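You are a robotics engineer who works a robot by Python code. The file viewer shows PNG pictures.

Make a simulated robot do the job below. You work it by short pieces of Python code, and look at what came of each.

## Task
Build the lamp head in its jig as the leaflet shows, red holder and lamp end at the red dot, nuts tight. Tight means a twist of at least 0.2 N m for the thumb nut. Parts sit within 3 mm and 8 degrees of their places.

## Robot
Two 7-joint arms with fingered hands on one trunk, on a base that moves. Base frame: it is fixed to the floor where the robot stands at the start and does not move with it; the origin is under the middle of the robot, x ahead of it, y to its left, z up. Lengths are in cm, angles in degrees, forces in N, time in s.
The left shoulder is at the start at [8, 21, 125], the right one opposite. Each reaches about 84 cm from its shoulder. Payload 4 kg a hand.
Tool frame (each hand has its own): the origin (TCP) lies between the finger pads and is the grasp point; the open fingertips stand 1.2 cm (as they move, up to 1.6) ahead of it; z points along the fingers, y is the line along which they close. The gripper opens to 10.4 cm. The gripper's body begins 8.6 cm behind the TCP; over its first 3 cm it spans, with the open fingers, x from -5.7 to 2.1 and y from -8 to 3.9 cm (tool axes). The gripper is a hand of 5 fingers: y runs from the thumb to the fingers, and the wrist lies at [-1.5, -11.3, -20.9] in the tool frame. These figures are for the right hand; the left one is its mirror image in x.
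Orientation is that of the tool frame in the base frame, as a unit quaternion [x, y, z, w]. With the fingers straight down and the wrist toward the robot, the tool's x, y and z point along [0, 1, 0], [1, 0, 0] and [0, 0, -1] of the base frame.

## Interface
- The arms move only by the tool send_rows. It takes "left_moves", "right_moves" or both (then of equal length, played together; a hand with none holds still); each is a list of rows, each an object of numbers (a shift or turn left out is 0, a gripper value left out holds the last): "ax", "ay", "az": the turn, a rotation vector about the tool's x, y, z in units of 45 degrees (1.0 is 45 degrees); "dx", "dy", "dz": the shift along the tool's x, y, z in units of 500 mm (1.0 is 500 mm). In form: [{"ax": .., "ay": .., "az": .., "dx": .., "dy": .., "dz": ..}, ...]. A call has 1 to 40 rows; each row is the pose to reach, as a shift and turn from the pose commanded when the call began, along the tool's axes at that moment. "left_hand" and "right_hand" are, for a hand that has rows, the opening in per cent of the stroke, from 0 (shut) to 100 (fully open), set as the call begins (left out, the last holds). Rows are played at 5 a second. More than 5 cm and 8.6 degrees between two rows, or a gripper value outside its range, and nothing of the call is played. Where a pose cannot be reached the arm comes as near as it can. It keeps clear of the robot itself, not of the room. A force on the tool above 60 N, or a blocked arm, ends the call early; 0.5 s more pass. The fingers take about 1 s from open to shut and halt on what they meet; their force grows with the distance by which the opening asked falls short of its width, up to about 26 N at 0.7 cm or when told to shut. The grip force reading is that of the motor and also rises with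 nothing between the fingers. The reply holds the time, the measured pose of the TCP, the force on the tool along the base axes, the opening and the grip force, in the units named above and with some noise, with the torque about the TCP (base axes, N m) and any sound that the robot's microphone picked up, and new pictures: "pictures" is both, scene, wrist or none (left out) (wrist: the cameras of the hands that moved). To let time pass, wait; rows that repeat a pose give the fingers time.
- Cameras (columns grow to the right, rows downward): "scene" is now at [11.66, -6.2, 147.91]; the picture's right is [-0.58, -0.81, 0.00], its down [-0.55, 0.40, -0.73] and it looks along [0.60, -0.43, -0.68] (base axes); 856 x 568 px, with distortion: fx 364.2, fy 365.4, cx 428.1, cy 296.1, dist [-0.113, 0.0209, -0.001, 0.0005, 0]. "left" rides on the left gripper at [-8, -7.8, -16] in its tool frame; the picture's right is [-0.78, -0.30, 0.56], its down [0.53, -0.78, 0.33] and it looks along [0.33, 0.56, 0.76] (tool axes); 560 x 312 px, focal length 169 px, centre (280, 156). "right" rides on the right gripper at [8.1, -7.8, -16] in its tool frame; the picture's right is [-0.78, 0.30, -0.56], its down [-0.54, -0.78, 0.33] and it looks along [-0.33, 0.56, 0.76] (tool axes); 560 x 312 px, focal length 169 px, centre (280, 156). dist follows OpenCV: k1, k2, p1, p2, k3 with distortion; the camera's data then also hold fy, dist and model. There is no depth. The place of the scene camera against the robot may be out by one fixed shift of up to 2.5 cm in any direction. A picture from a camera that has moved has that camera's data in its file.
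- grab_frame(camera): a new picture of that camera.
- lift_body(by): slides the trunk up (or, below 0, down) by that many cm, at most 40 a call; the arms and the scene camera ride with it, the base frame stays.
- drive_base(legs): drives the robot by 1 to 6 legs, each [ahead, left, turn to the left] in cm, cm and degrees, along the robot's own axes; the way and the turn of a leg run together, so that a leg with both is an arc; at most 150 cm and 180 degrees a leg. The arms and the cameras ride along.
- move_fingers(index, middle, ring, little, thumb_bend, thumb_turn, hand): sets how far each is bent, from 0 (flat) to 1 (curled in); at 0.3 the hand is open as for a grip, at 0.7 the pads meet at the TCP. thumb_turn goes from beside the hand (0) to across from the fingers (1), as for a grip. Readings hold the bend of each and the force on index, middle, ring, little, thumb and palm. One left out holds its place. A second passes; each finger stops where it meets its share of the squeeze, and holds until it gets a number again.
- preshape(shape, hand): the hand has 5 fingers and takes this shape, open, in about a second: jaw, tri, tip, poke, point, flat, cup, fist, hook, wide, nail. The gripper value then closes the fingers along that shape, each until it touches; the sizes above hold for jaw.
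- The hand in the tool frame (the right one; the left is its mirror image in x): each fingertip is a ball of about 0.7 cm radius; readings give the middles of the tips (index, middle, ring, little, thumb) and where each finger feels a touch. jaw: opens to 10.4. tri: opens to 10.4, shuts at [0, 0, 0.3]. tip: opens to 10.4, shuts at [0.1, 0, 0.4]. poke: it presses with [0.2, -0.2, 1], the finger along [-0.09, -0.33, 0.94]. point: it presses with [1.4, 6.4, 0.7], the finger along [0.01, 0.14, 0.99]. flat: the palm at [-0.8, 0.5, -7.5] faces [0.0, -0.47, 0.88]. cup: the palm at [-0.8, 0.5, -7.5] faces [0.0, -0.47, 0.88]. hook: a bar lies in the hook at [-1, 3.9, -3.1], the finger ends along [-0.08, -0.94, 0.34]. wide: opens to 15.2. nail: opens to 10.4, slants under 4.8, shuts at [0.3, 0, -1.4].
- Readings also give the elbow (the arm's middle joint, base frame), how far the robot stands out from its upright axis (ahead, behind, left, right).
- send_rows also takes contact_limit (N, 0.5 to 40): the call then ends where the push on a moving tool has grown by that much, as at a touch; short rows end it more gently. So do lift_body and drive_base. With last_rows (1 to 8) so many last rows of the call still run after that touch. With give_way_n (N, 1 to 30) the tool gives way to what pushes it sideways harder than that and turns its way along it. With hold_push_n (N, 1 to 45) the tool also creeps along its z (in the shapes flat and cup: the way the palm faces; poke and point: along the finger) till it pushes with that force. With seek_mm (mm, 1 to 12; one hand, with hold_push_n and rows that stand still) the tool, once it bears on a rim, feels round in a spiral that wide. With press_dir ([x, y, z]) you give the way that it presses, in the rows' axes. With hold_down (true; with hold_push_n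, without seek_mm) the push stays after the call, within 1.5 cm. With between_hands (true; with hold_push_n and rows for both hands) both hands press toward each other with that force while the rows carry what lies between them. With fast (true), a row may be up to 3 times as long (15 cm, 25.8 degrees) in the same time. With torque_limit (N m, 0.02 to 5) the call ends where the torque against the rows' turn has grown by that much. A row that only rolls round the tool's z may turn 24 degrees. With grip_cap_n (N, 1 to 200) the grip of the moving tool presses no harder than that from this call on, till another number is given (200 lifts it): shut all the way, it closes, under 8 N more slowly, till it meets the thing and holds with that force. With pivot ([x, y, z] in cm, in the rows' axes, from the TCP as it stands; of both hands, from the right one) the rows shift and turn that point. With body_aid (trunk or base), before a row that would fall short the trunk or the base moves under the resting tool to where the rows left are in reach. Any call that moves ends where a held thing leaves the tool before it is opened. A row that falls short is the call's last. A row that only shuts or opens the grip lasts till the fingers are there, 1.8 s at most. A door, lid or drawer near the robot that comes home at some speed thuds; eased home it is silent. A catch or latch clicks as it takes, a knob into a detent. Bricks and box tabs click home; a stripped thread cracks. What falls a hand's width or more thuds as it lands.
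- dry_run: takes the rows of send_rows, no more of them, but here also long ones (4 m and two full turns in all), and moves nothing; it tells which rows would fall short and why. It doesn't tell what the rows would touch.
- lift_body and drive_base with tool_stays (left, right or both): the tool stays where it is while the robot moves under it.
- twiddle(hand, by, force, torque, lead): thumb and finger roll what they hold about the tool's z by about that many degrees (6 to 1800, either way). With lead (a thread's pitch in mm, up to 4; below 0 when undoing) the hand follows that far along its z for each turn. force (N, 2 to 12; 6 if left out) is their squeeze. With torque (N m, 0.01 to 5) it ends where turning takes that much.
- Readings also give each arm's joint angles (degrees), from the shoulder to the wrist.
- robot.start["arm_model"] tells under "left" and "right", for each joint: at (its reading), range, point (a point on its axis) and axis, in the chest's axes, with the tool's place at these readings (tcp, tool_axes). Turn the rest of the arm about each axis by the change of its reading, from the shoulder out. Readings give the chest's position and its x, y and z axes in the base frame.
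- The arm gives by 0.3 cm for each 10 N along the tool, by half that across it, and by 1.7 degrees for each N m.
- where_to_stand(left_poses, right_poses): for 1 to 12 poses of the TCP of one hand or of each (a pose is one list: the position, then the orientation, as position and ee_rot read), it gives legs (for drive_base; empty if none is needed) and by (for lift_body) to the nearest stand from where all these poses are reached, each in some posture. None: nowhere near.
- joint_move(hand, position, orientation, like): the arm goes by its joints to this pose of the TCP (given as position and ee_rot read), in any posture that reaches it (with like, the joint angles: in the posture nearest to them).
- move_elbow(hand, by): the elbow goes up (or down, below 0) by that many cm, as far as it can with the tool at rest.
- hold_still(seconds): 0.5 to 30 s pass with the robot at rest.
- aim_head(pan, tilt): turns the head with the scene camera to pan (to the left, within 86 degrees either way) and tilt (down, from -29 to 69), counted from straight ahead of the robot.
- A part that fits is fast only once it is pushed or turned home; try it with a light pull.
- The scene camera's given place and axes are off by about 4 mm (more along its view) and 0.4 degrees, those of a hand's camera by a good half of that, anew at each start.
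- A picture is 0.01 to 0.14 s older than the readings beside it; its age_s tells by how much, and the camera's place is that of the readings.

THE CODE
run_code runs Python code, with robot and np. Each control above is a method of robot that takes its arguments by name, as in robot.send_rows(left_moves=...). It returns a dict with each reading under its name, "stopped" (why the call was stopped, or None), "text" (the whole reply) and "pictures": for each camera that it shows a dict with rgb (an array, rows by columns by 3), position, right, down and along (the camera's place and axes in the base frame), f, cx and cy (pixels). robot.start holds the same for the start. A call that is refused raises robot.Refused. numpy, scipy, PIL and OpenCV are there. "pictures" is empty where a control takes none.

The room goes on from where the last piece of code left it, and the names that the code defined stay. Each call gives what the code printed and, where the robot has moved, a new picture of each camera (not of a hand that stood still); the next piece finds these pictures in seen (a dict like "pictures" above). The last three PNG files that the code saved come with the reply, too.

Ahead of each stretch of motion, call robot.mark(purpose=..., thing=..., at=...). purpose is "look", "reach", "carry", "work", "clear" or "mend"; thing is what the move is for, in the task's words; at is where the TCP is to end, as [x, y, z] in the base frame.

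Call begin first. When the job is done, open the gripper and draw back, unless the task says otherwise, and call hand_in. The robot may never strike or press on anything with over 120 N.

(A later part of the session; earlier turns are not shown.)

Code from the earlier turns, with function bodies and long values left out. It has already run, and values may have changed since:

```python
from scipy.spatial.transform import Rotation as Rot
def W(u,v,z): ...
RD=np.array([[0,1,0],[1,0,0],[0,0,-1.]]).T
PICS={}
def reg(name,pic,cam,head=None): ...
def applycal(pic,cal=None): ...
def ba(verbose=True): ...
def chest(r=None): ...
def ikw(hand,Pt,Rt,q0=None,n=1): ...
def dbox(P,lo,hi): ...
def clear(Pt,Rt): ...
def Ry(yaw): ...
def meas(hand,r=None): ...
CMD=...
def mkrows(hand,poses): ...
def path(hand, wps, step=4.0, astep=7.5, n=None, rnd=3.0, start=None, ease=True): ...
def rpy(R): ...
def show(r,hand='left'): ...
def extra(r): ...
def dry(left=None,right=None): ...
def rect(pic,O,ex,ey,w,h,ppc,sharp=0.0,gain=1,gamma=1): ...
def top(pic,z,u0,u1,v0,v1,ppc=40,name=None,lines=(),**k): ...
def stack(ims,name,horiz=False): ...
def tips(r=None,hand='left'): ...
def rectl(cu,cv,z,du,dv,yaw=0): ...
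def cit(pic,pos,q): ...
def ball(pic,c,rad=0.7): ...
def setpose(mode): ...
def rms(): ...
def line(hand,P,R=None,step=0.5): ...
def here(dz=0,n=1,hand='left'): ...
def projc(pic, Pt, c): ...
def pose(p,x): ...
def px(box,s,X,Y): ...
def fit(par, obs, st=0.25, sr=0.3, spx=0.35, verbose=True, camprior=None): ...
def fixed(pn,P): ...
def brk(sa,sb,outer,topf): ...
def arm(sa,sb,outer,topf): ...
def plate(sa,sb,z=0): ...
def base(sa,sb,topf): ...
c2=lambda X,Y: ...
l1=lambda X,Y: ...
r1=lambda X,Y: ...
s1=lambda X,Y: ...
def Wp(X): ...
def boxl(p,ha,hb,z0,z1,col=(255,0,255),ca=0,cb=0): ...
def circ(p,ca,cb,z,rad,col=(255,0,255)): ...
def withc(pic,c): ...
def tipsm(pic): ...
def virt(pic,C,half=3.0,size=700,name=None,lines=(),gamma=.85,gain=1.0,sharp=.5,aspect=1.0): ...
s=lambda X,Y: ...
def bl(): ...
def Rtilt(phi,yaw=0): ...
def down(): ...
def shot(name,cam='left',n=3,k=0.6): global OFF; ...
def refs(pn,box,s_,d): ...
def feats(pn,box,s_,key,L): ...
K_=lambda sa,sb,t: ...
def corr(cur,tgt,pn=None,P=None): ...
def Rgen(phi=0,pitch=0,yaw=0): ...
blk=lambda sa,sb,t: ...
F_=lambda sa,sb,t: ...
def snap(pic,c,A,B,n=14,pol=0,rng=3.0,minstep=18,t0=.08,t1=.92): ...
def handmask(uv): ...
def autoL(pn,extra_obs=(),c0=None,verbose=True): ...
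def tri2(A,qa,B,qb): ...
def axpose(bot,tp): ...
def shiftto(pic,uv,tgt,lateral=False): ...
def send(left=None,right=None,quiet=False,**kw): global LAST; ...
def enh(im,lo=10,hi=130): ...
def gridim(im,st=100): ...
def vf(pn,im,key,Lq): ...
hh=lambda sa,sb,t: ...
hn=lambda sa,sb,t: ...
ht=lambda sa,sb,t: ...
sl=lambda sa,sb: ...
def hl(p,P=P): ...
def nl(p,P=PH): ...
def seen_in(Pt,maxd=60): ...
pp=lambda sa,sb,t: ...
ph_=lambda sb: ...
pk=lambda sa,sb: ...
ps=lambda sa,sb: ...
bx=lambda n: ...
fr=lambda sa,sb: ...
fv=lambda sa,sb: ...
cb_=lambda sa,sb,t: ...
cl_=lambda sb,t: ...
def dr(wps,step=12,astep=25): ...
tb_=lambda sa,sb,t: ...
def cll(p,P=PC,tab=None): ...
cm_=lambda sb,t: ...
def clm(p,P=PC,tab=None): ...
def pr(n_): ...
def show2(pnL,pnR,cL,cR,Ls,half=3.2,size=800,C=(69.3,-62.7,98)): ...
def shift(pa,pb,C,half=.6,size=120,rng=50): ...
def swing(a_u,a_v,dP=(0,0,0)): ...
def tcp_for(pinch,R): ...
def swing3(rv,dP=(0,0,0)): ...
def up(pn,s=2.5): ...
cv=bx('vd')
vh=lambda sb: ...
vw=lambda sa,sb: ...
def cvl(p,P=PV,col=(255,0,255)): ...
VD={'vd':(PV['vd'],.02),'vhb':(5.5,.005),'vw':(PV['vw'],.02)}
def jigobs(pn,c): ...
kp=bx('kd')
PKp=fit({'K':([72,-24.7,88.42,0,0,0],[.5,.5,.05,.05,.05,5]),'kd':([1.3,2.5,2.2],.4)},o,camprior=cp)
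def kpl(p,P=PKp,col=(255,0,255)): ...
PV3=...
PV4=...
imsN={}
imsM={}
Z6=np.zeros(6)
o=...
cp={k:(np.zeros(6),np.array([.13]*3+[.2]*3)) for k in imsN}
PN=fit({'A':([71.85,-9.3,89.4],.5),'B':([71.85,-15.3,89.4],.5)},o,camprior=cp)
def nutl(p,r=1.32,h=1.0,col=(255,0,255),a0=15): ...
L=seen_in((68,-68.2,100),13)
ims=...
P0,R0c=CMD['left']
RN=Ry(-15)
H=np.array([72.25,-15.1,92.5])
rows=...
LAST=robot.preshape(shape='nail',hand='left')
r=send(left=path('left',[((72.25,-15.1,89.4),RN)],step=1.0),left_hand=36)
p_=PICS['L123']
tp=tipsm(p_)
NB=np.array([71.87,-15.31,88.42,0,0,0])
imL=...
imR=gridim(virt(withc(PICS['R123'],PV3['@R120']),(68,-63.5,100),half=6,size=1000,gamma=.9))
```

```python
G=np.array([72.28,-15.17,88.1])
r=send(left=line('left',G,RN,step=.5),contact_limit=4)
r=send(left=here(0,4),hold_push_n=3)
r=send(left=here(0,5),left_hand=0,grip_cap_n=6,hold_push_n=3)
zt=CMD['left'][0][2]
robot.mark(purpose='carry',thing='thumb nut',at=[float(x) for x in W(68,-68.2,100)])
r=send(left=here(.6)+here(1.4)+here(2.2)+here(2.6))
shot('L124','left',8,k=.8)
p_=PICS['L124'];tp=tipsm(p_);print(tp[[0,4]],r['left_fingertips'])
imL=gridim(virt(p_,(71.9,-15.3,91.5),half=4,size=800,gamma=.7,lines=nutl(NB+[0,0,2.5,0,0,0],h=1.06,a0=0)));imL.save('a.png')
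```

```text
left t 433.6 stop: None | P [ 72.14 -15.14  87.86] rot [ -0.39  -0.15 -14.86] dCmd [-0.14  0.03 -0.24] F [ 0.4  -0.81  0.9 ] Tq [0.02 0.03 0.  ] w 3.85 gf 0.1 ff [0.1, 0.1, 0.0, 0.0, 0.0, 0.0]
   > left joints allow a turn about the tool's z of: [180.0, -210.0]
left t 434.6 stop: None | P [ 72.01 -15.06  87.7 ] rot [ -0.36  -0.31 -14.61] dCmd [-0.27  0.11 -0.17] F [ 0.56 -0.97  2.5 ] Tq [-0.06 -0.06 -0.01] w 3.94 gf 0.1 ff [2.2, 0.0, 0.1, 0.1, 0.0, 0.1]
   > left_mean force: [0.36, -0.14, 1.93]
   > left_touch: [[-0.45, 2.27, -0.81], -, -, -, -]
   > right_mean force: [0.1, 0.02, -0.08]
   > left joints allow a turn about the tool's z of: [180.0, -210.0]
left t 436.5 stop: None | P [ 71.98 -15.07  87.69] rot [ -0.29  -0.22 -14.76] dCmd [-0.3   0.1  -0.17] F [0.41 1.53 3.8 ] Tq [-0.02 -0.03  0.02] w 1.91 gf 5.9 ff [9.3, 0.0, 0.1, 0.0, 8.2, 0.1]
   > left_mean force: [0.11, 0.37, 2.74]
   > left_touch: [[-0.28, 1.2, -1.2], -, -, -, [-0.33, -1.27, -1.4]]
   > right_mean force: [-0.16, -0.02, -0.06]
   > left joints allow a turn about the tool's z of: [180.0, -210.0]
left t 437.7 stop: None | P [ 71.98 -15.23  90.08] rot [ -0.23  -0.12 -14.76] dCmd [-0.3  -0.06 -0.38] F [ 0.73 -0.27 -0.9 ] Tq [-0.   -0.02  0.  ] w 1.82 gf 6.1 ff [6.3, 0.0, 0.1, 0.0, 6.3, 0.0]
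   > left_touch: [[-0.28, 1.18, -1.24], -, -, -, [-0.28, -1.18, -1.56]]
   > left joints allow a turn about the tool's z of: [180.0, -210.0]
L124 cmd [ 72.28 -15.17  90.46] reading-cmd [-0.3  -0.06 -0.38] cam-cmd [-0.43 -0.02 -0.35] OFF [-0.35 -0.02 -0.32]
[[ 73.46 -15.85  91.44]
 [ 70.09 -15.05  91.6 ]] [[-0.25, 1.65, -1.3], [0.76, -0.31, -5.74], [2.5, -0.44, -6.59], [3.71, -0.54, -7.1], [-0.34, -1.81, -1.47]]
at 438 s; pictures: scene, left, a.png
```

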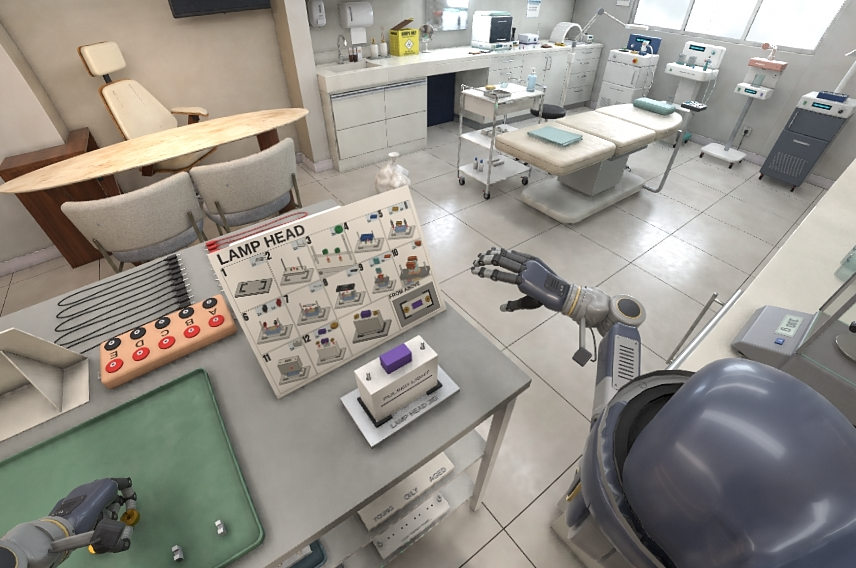

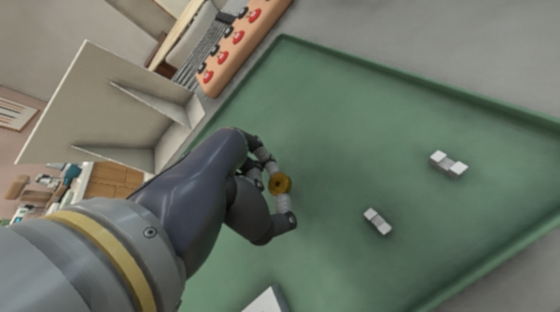

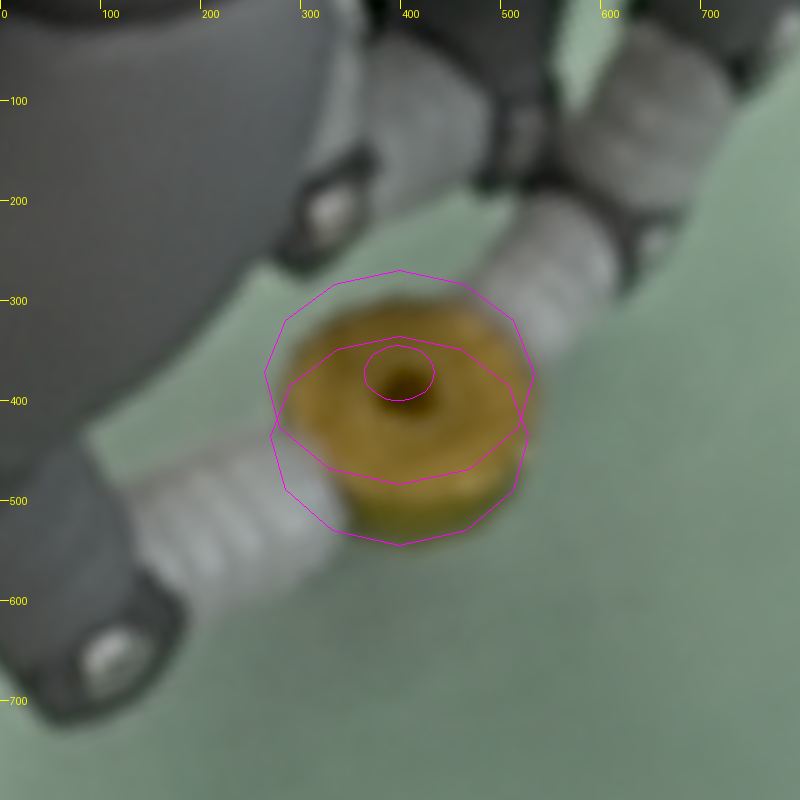

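```python
H=np.array([68.35,-67.96,100.9])
rows=path('left',[((71.5,-22,96),None),((68.8,-47,104),None),((68.35,-67.5,103.6),None),(H,None)],step=3.8,rnd=2.5)
print(len(rows),robot.dry_run(left_moves=mkrows('left',rows))['text'][:60],[np.round(p,1) for p,_ in rows[-6:]])
r=send(left=rows)
shot('L125','left',8,k=1);shot('R125','right',10)
cL=autoL('L125')
imL=gridim(virt(withc(PICS['L125'],cL),(68,-67.2,100.5),half=5.5,size=1100,gamma=.8));imL.save('a.png')
imR=gridim(virt(withc(PICS['R125'],PV3['@R120']),(68,-67.5,101),half=3.6,size=1100,gamma=.8));imR.save('b.png')
```

```text
17 every row is in reach
left fingertips at the last pose, as n [array([ 68.6, -54.4, 103.9]), array([ 68.6, -58.1, 103.8]), array([ 68.5, -61.8, 103.7]), array([ 68.4, -65.5, 103.6]), array([ 68.3, -67.7, 102.2]), array([ 68.4, -68. , 100.9])]
left t 442.2 stop: None | P [ 68.26 -67.72 100.69] rot [ -0.23  -0.12 -14.76] dCmd [-0.09  0.24 -0.21] F [ 0.3   0.64 -0.7 ] Tq [-0.01 -0.03 -0.04] w 1.83 gf 5.9 ff [6.4, 0.0, 0.1, 0.0, 6.4, 0.1]
   > left_touch: [[-0.29, 1.18, -1.41], -, -, -, [-0.31, -1.21, -1.52]]
   > left joints allow a turn about the tool's z of: [100.0, -40.0]
L125 cmd [ 68.35 -67.96 100.9 ] reading-cmd [-0.09  0.24 -0.21] cam-cmd [-0.17  0.03 -0.24] OFF [-0.13  0.13 -0.22]
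L125 corr [-0.1   0.04  0.09  0.12  0.    0.25] [(3, -0.03, 0.06), (14, -0.01, 0.02), (14, 0.01, 0.19), (5, -0.01, 0.01)]
at 442 s; pictures: scene, left, a.png, b.png
```

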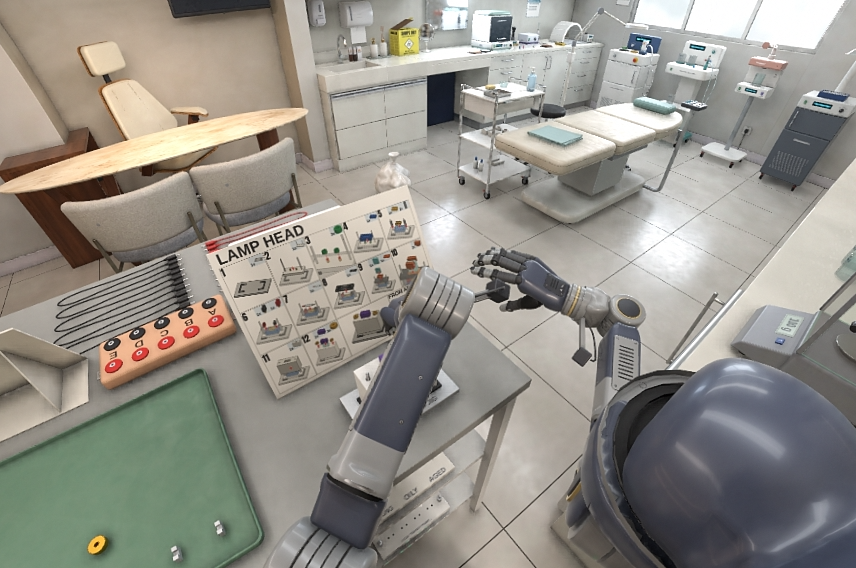

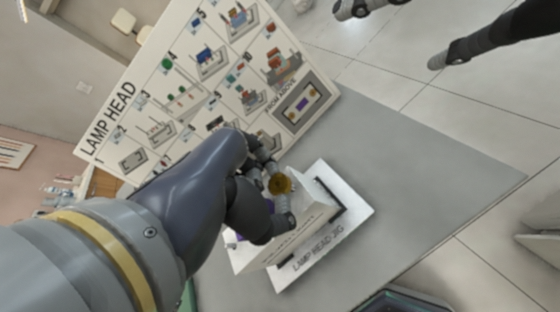

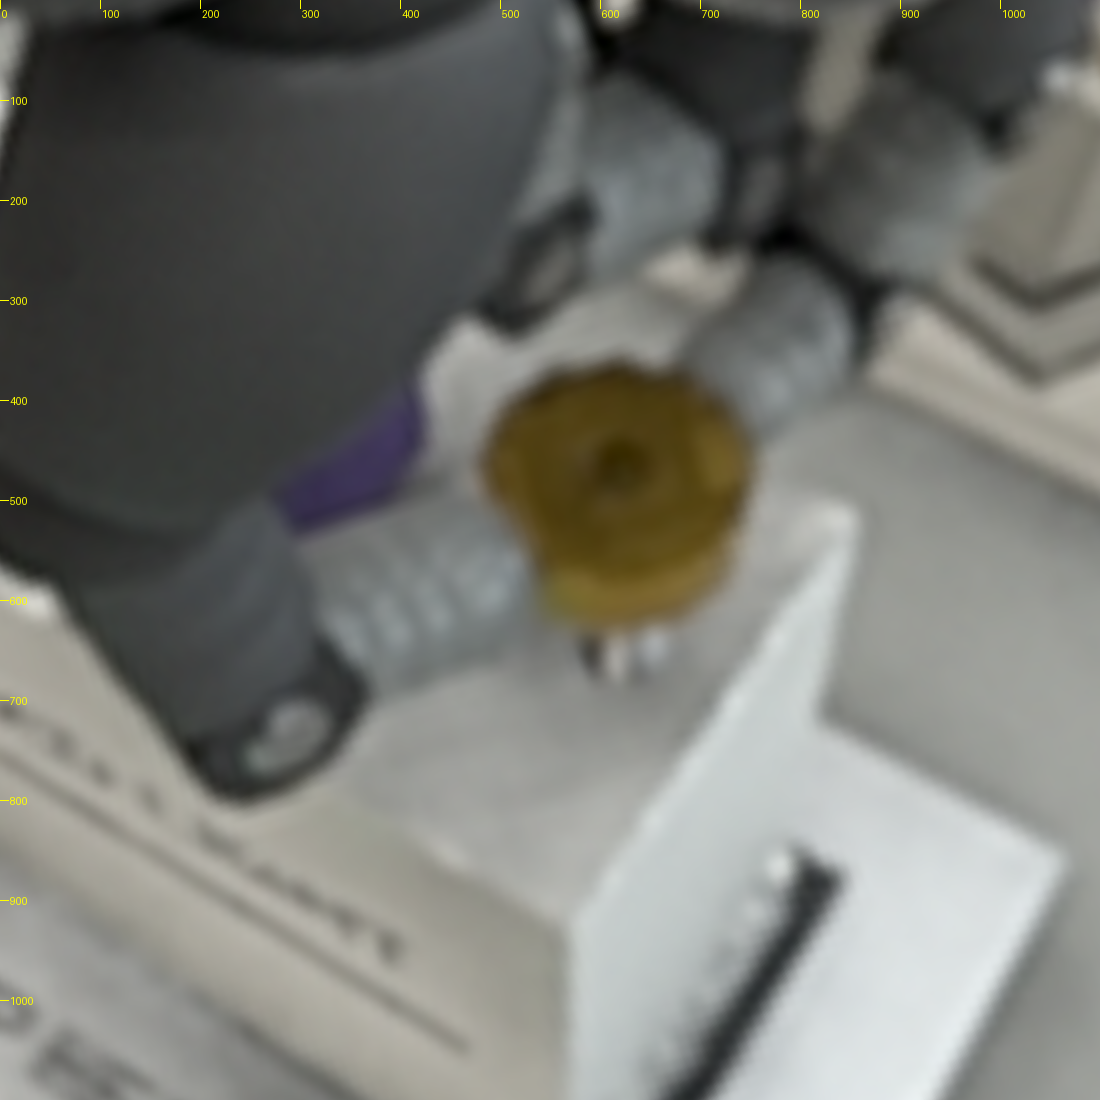

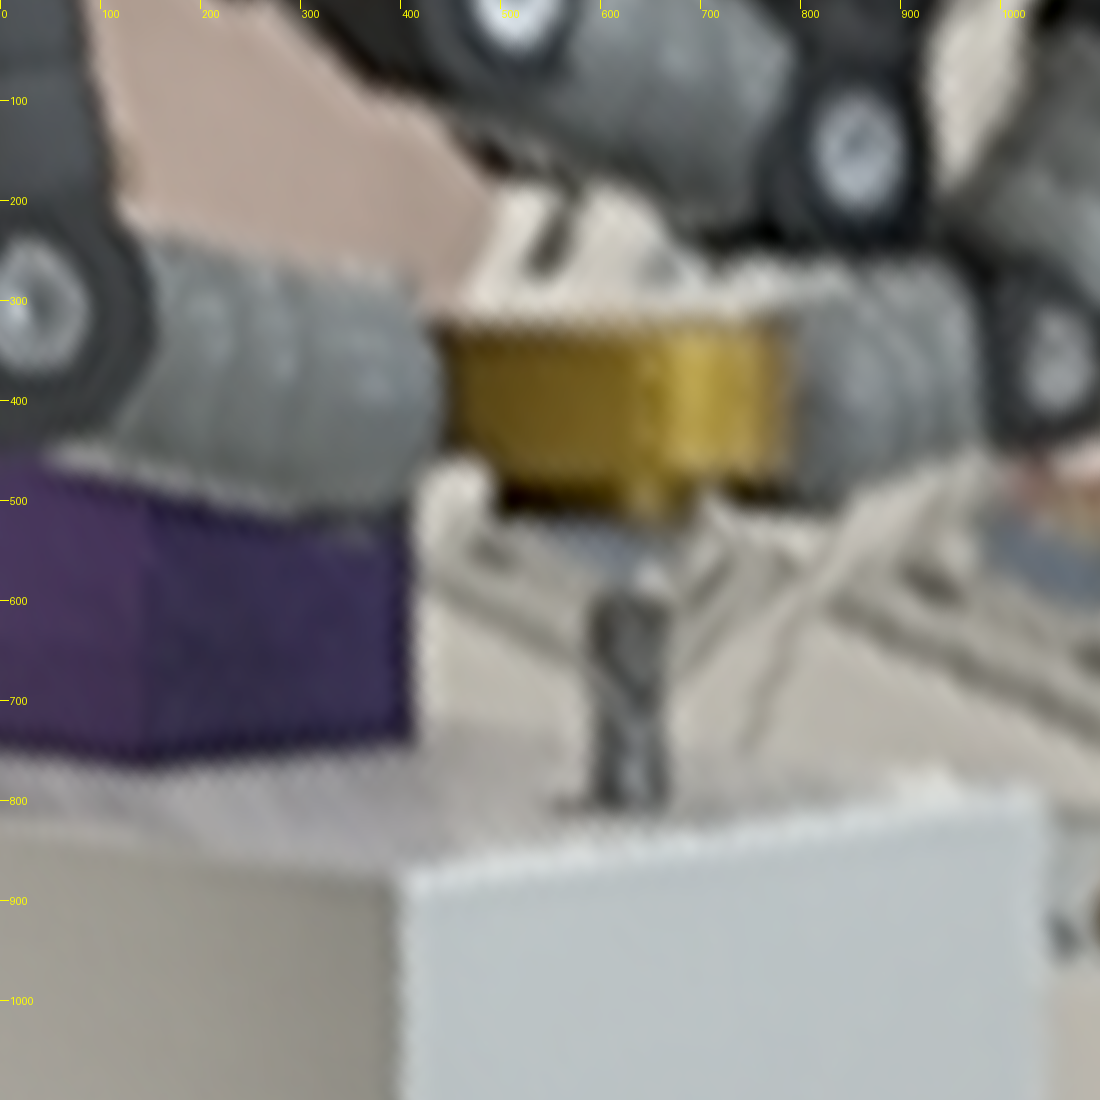

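```python
def nutl(p,r=1.3,h=1.2,col=(255,0,255),a0=0,hb=.25):
    L=[]
    for z,rr in ((0,.64),(hb,r),(h,r)): L.append((Wp([pose(p,[rr*np.cos(t),rr*np.sin(t),z]) for t in np.radians(a0+30*np.arange(13))]),col))
    return L+[circ(p,0,0,h,.34)]
o=[]
o+=vf('L125',imL,'N',[(lambda P:[0,0,P['nh']],(618,464))])
o+=vf('L125',imL,'V',[(cv(-1,-1,1),(572,925)),(cv(1,-1,1),(857,512)),((cv(-1,-1,1),cv(-1,-1,0)),[(570,1080)])])
o+=vf('L125',imL,Z6,[((lambda P:P['tR'],lambda P:P['tR']-[0,0,1.6]),[(622,660)])])
o+=jigobs('L125',cL)
o+=vf('R125',imR,'N',[([0,0,0],(592,517)),(lambda P:[0,0,P['nh']],(598,318))])
o+=vf('R125',imR,'V',[(cv(-1,-1,1),(400,887)),(cv(1,-1,1),(1042,797)),((cv(-1,-1,1),cv(-1,-1,0)),[(400,1080)])])
o+=vf('R125',imR,Z6,[(lambda P:P['tR'],(628,585))])
o+=vf('R125',imR,'K',[(kp(1,-1,0),(415,746)),(kp(-1,-1,0),(145,771))])
par=dict(VD);par.update({'kd':(PKp['kd'],.015),'V':(PV4['V'],[.03,.03,.03,.1,.1,.2]),'K':([67.95,-62.6,99.3,0,0,.5],[.1,.1,.3,.5,.5,1]),'N':([68,-68.2,101.2,0,0,0],[.5,.5,.5,1.5,1.5,.01]),'nh':(1.2,.1),'tR':([68.0,-68.2,100.88],[.03,.03,.05])})
PN1=fit(par,o,camprior={'L125':(np.array([0,0,0,.05,-.05,.1]),np.array([.2,.2,.2,.2,.2,.25])),'R125':(PV3['@R120'],np.array([.06]*3+[.08]*3))})
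Ls=cvl(PN1['V'],col=(0,255,0))+nutl(PN1['N'],h=PN1['nh'])+[circ(np.r_[PN1['tR'],0,0,0],0,0,z,.25) for z in(0,-1.6)]
a=virt(fixed('L125',PN1),(68,-68,101),half=3.6,size=900,lines=Ls,gamma=.7);b=virt(fixed('R125',PN1),(68,-68,101),half=3,size=900,lines=Ls);stack([a,b],'a.png',True)
print(tipsm(PICS['L125'])[[0,4]].mean(0)+PN1['@L125'][:3])
```

```text
vd [2.87 6.76 8.27] +- [0.02 0.02 0.02]
vhb 5.5 +- 0.0
vw [0.94 2.13] +- [0.02 0.02]
kd [1.22 2.42 2.38] +- [0.01 0.01 0.02]
V [ 67.98 -62.55  91.03   0.05  -0.05   0.31] +- [0.03 0.03 0.03 0.1  0.1  0.17]
K [ 67.86 -62.52  99.44  -0.02   0.06   0.17] +- [0.08 0.09 0.05 0.5  0.47 0.85]
N [ 67.9  -68.03 101.27   0.28   0.34   0.  ] +- [0.06 0.06 0.05 1.37 1.36 0.01]
nh 1.26 +- 0.05
tR [ 68.   -68.19 100.85] +- [0.03 0.03 0.04]
@L125 [-0.11 -0.03  0.02  0.28 -0.01  0.18] +- [0.07 0.07 0.07 0.13 0.16 0.13]
@R125 [ 0.04  0.14 -0.04 -0.24 -0.29 -0.16] +- [0.05 0.05 0.04 0.08 0.08 0.07]
res [('L125', 0.1), ('L125', 0.1), ('L125', 0.2), ('L125', 0.2), ('L125', 0.5), ('L125', 0.1), ('L125', 0.2), ('L125', 0.1), ('R125', 0.1), ('R125', 0.1), ('R125', 0.1), ('R125', 0.1), ('R125', 0.1), ('R125', 0.3), ('R125', 0.1), ('R125', 0.1)]
[ 67.96 -68.07 102.22]
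at 442 s; pictures: a.png
```

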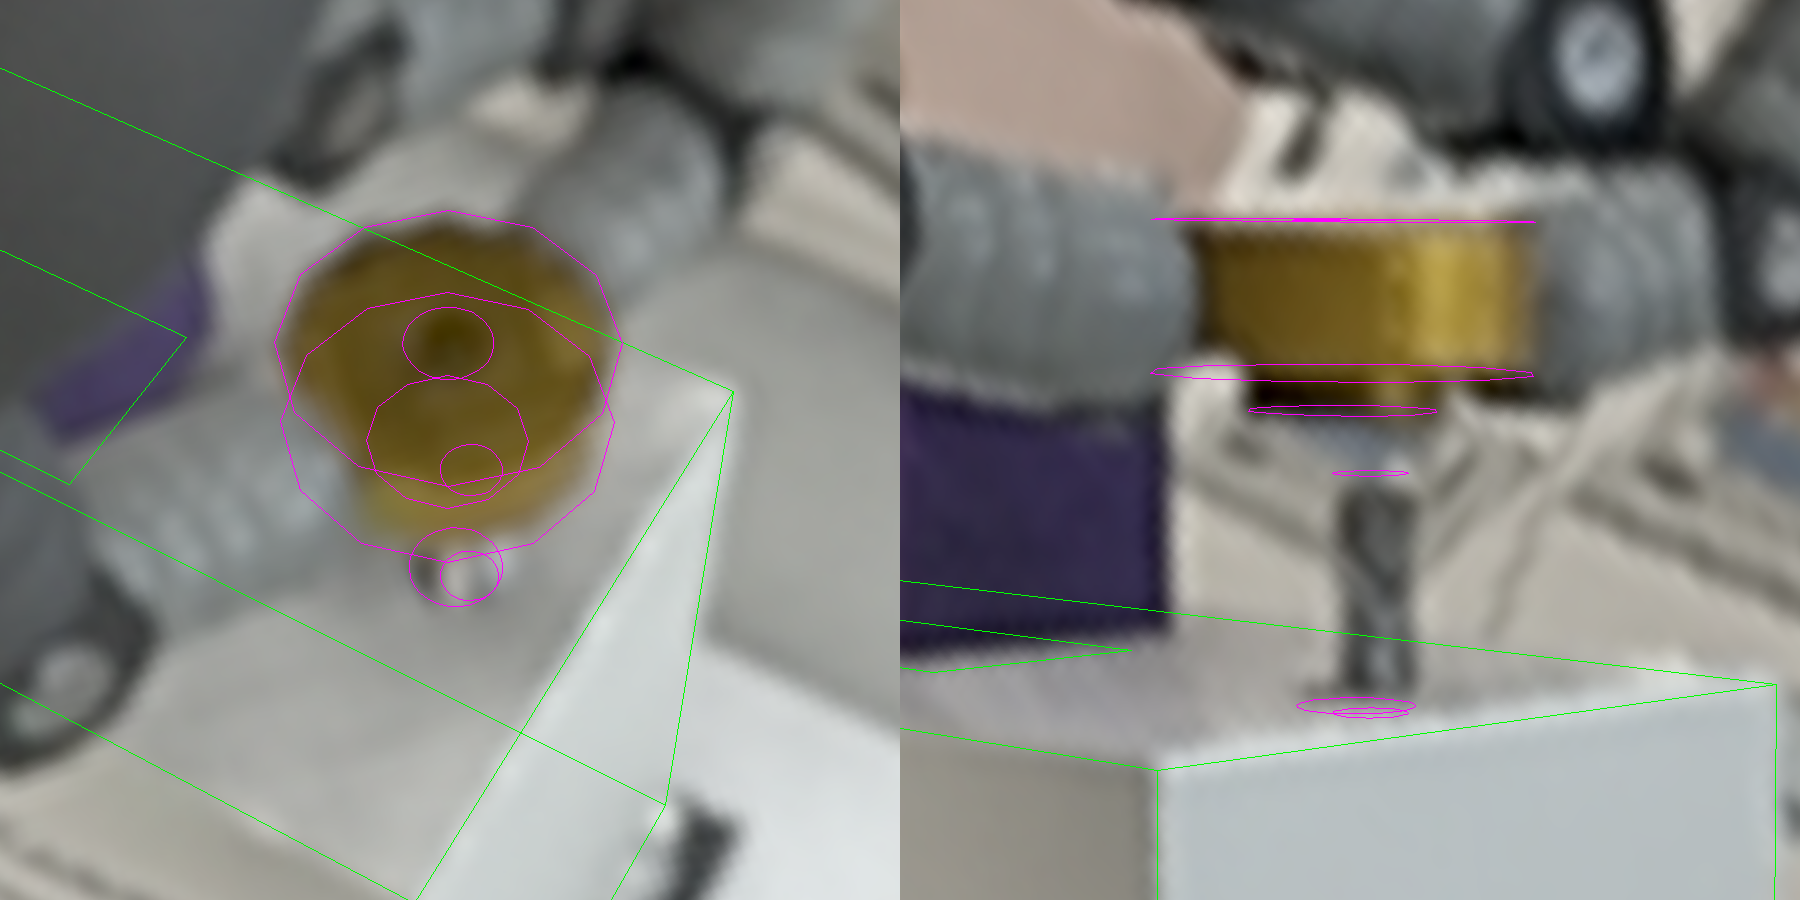

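```python
P0,R0c=CMD['left'];Pn=P0+[.11,-.16,0]
rows=[(Pn,R0c)]+[(Pn+[0,0,-d],R0c) for d in np.arange(.1,1.55,.12)]
r=send(left=rows,contact_limit=3.0)
print(CMD['left'][0]-Pn)
def look(n,C=(68,-68,101),half=3):
    shot(f'L{n}','left',6,k=1);shot(f'R{n}','right',10)
    global imL,imR,cL
    cL=autoL(f'L{n}')
    imL=gridim(virt(withc(PICS[f'L{n}'],cL),C,half=half+.6,size=900,gamma=.7));imR=gridim(virt(withc(PICS[f'R{n}'],PV3['@R120']),C,half=half,size=900,gamma=.8));stack([imL,imR],'a.png',True)
look(126)
```

```text
left t 445.4 stop: None | P [ 68.44 -68.09  99.32] rot [ -0.23  -0.12 -14.76] dCmd [-0.02  0.03 -0.04] F [-1.01  1.34  0.  ] Tq [-0.01 -0.   -0.01] w 1.83 gf 6.6 ff [6.1, 0.0, 0.0, 0.0, 7.0, 0.0]
   > left_touch: [[-0.27, 1.05, -1.41], -, -, -, [-0.19, -1.35, -1.43]]
   > left joints allow a turn about the tool's z of: [100.0, -40.0]
[ 0.    0.   -1.54]
L126 cmd [ 68.46 -68.12  99.36] reading-cmd [-0.02  0.03 -0.04] cam-cmd [-0.04  0.04 -0.12] OFF [-0.03  0.04 -0.08]
L126 corr [-0.15  0.07  0.05  0.11  0.    0.21] [(3, -0.04, 0.04), (14, -0.0, 0.1), (14, 0.02, 0.1), (5, -0.04, 0.05)]
at 445 s; pictures: scene, left, a.png
```

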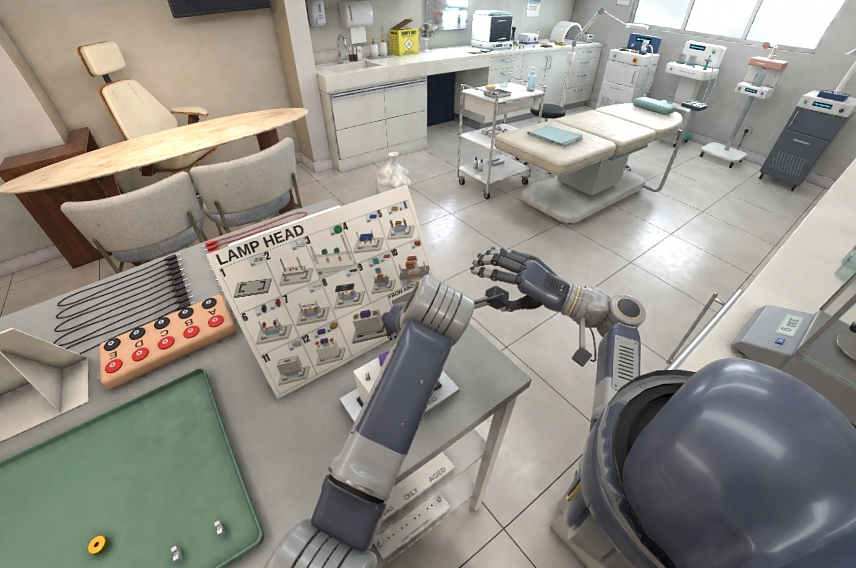

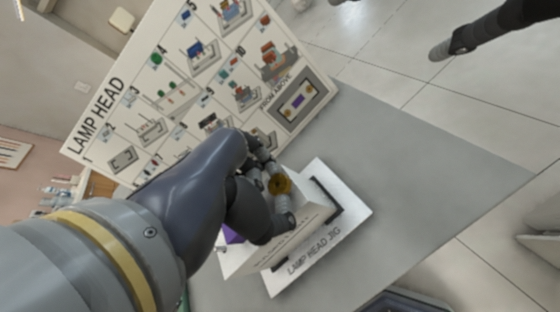

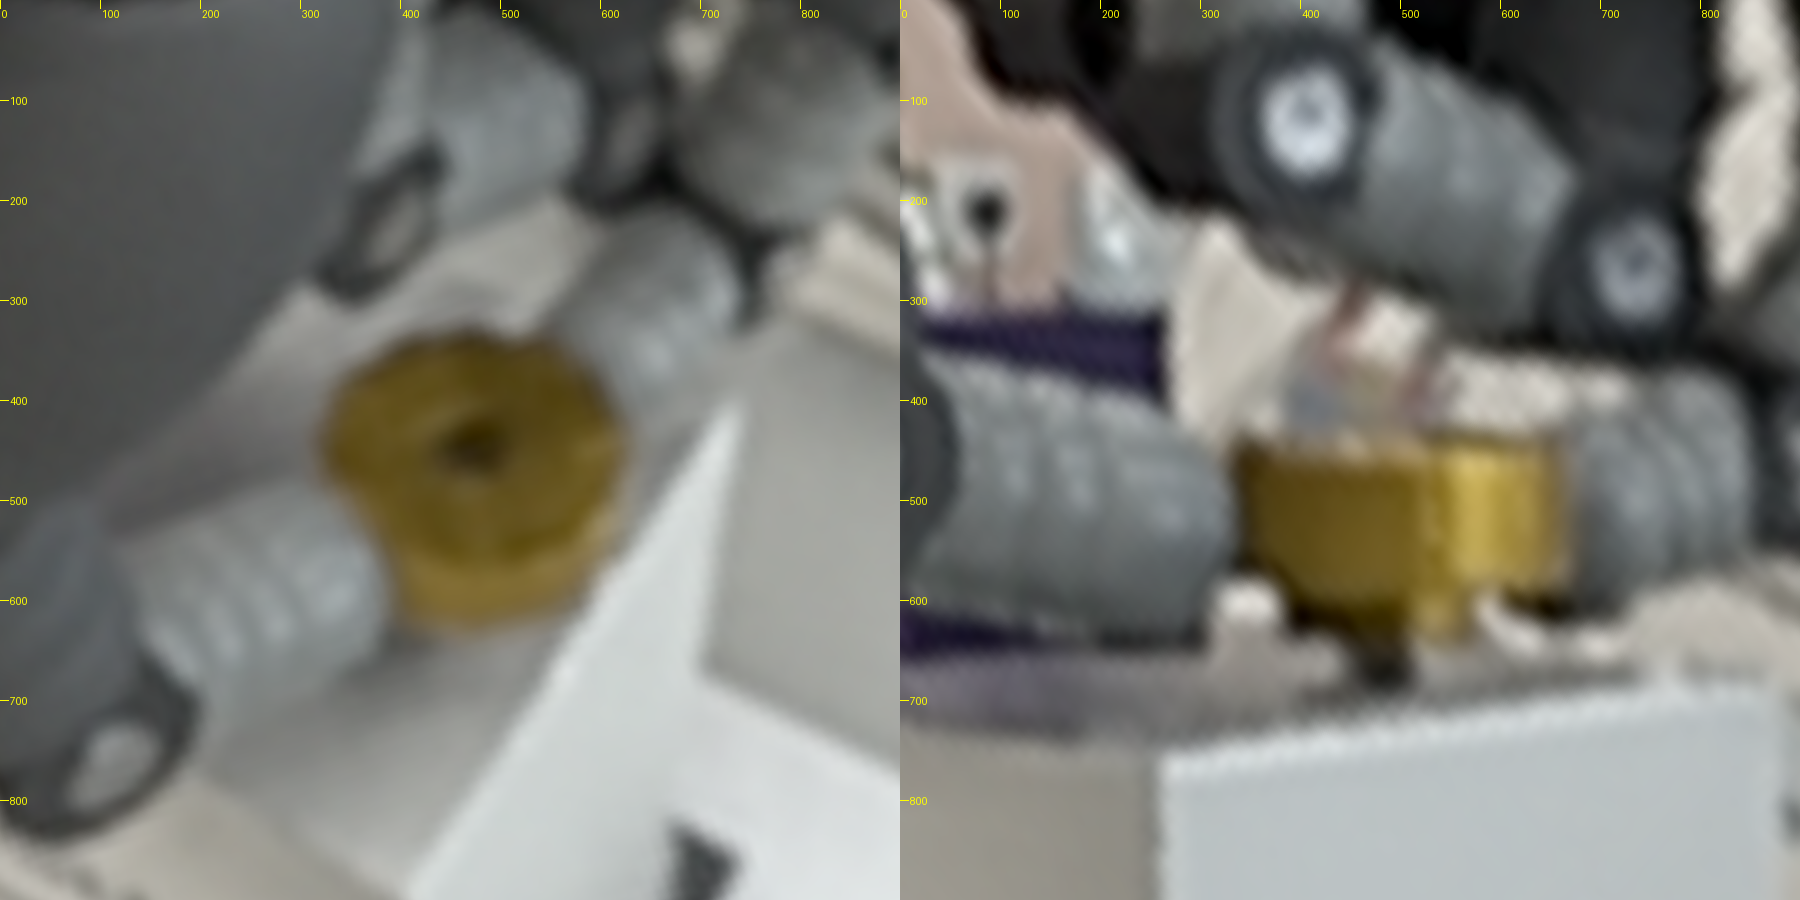

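```python
P0,R0c=CMD['left'];Pn=P0+[-.03,.03,0]
r=send(left=[(Pn+[0,0,-d],R0c) for d in np.arange(.08,.85,.09)],contact_limit=3.0)
print(CMD['left'][0]-Pn)
look(127,C=(68,-68,100.3))
```

```text
left t 446.7 stop: stopped in row 4 (left hand): the force on the tool changed by as much as was asked; the commanded pose now lies on the row's line, as far along as the tool got | P [ 68.43 -68.06  99.28] rot [ -0.23  -0.12 -14.76] dCmd [-0.    0.03 -0.08] F [-0.02 -0.54  1.  ] Tq [ 0.04  0.03 -0.03] w 1.87 gf 6.0 ff [7.6, 0.1, 0.0, 0.0, 6.1, 0.0]
   > left_touch: [[-0.25, 1.28, -1.41], -, -, -, [-0.29, -1.31, -1.4]]
   > left joints allow a turn about the tool's z of: [100.0, -40.0]
   > stopped in row 4 (left hand): the force on the tool changed by as much as was asked; the commanded pose now lies on the row's line, as far along as the tool got
[ 0.  0. -0.]
L127 cmd [ 68.43 -68.09  99.36] reading-cmd [-0.    0.03 -0.08] cam-cmd [-0.03  0.04 -0.16] OFF [-0.02  0.04 -0.12]
L127 corr [-0.15  0.07  0.06  0.08 -0.01  0.25] [(3, 0.06, 0.06), (14, 0.0, 0.01), (14, -0.05, 0.07), (5, 0.0, 0.0)]
at 447 s; pictures: scene, a.png
```

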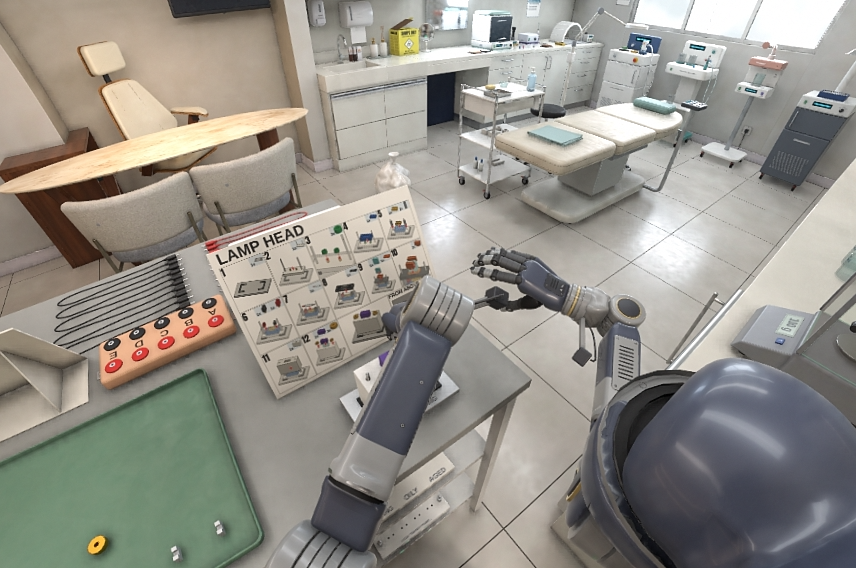

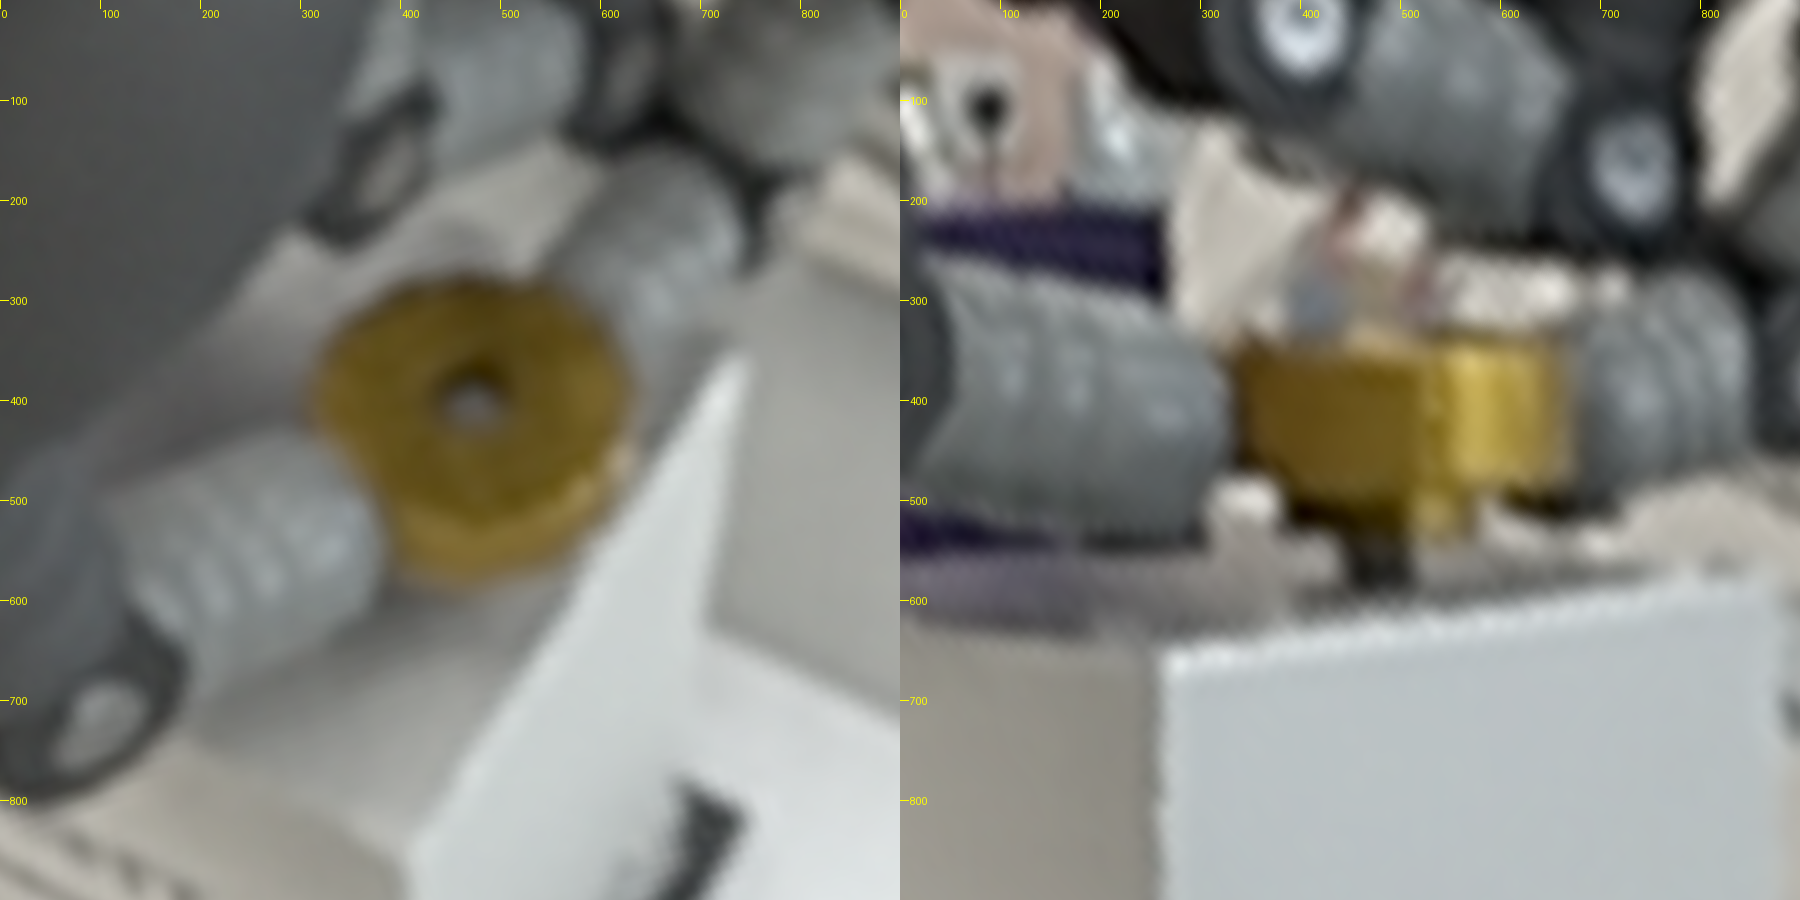

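```python
robot.mark(purpose='work',thing='thumb nut',at=[float(x) for x in W(*(CMD['left'][0]+[0,0,-.25]))])
def twid(**kw):
    global LAST
    z0=meas('left')[0][2]
    r=robot.twiddle(hand='left',**kw);LAST=r
    t=r['text'];print('\n'.join(l for l in t.split('\n') if not l.startswith(('right','chest','stands','robot x','head','trunk','left_elbow'))))
    return r
r=twid(by=360,force=6,torque=0.1,lead=0.8)
print(meas('left')[0],Rot.from_matrix(meas('left')[1]@RD.T).as_rotvec(degrees=True))
shot('R128','right',10)
ims=[gridim(virt(withc(PICS[pn],PV3['@R120']),(68,-68,100.3),half=3,size=900,gamma=.8)) for pn in('R127','R128')];stack(ims,'a.png',True)
```

```text
t: 471.1
left_position: [41.46, -87.05, 99.05]
left_ee_rot: [0.885, 0.466, -0.001, 0.002]
left_ft_force: [-0.4, 0.4, -1.4]
left_ft_torque: [0.02, 0.01, -0.01]
left_grip_width: 2.83
left_grip_force: 0.0
left_shape: nail
left_bend: [0.71, 0.96, 0.98, 0.99, 0.5, 1.0]
left_finger forces: [0.0, 0.1, 0.0, 0.0, 0.0, 0.1]
left_fingertips: [[-0.41, 2.13, -1.37], [0.93, -0.25, -5.18], [2.45, -0.62, -5.9], [3.65, -0.63, -6.47], [-0.07, -2.22, -1.54]]
left_joint angles: [-55.9, 57.8, -5.3, 52.2, -21.2, -82.5, 43.4]
fingers rolled: 357.0
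strokes: 12
[ 68.38 -67.98  99.05] [ -0.23  -0.12 -14.76]
at 471 s; pictures: scene, left, a.png
```

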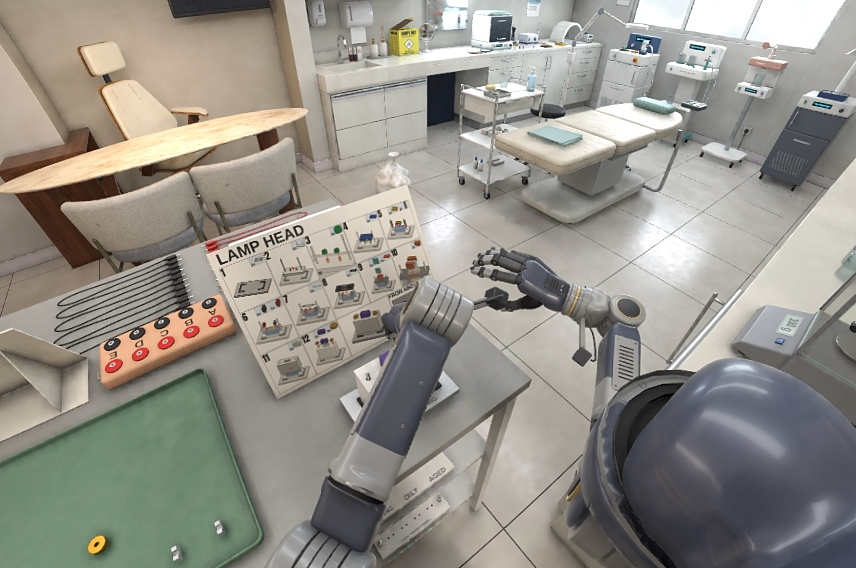

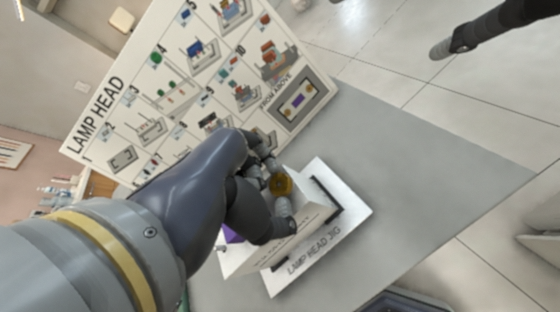

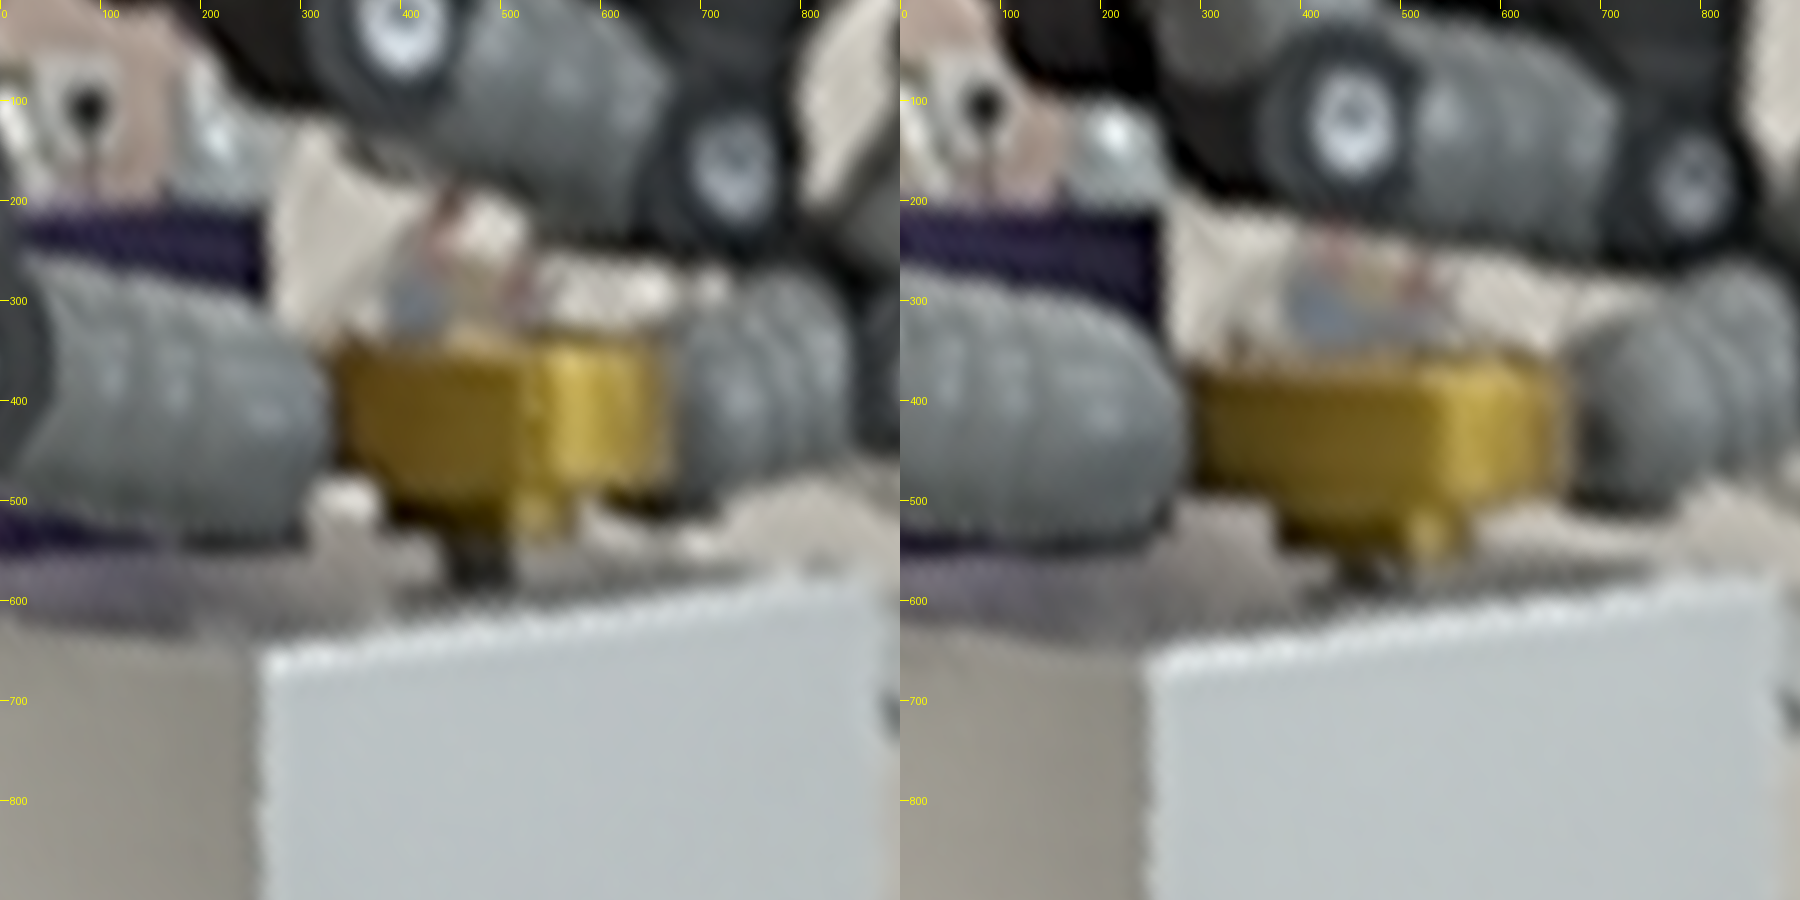

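```python
r=twid(by=1000,force=6,torque=0.1,lead=0.7)
print(r['stopped'],meas('left')[0],Rot.from_matrix(meas('left')[1]@RD.T).as_rotvec(degrees=True))
shot('R129','right',10)
ims=[gridim(virt(withc(PICS[pn],PV3['@R120']),(68,-68,100.3),half=3,size=900,gamma=.8)) for pn in('R128','R129')];stack(ims,'a.png',True)
```

```text
t: 539.1
left_position: [41.51, -86.95, 98.84]
left_ee_rot: [0.958, 0.287, -0.002, 0.004]
left_ft_force: [1.5, 1.8, 2.0]
left_ft_torque: [-0.05, -0.01, -0.01]
left_grip_width: 1.89
left_grip_force: 9.2
left_shape: nail
left_bend: [0.73, 1.0, 1.0, 1.0, 0.5, 1.0]
left_finger forces: [8.5, 0.0, 0.1, 0.1, 8.7, 0.1]
left_fingertips: [[-0.28, 1.68, -1.35], [0.84, -0.14, -5.91], [2.51, -0.53, -6.53], [3.74, -0.6, -7.13], [-0.2, -1.73, -1.68]]
left_touch: [[-0.38, 1.15, -1.42], -, -, -, [-0.49, -1.19, -1.62]]
left_joint angles: [-51.2, 54.3, -4.7, 58.0, -7.5, -76.4, 18.3]
heard: pop
fingers rolled: 869.0
strokes: 28
stopped: it has come off its thread and is still held
it has come off its thread and is still held [ 68.39 -67.87  98.84] [ -0.46  -0.25 -36.95]
at 539 s; pictures: scene, left, a.png
```

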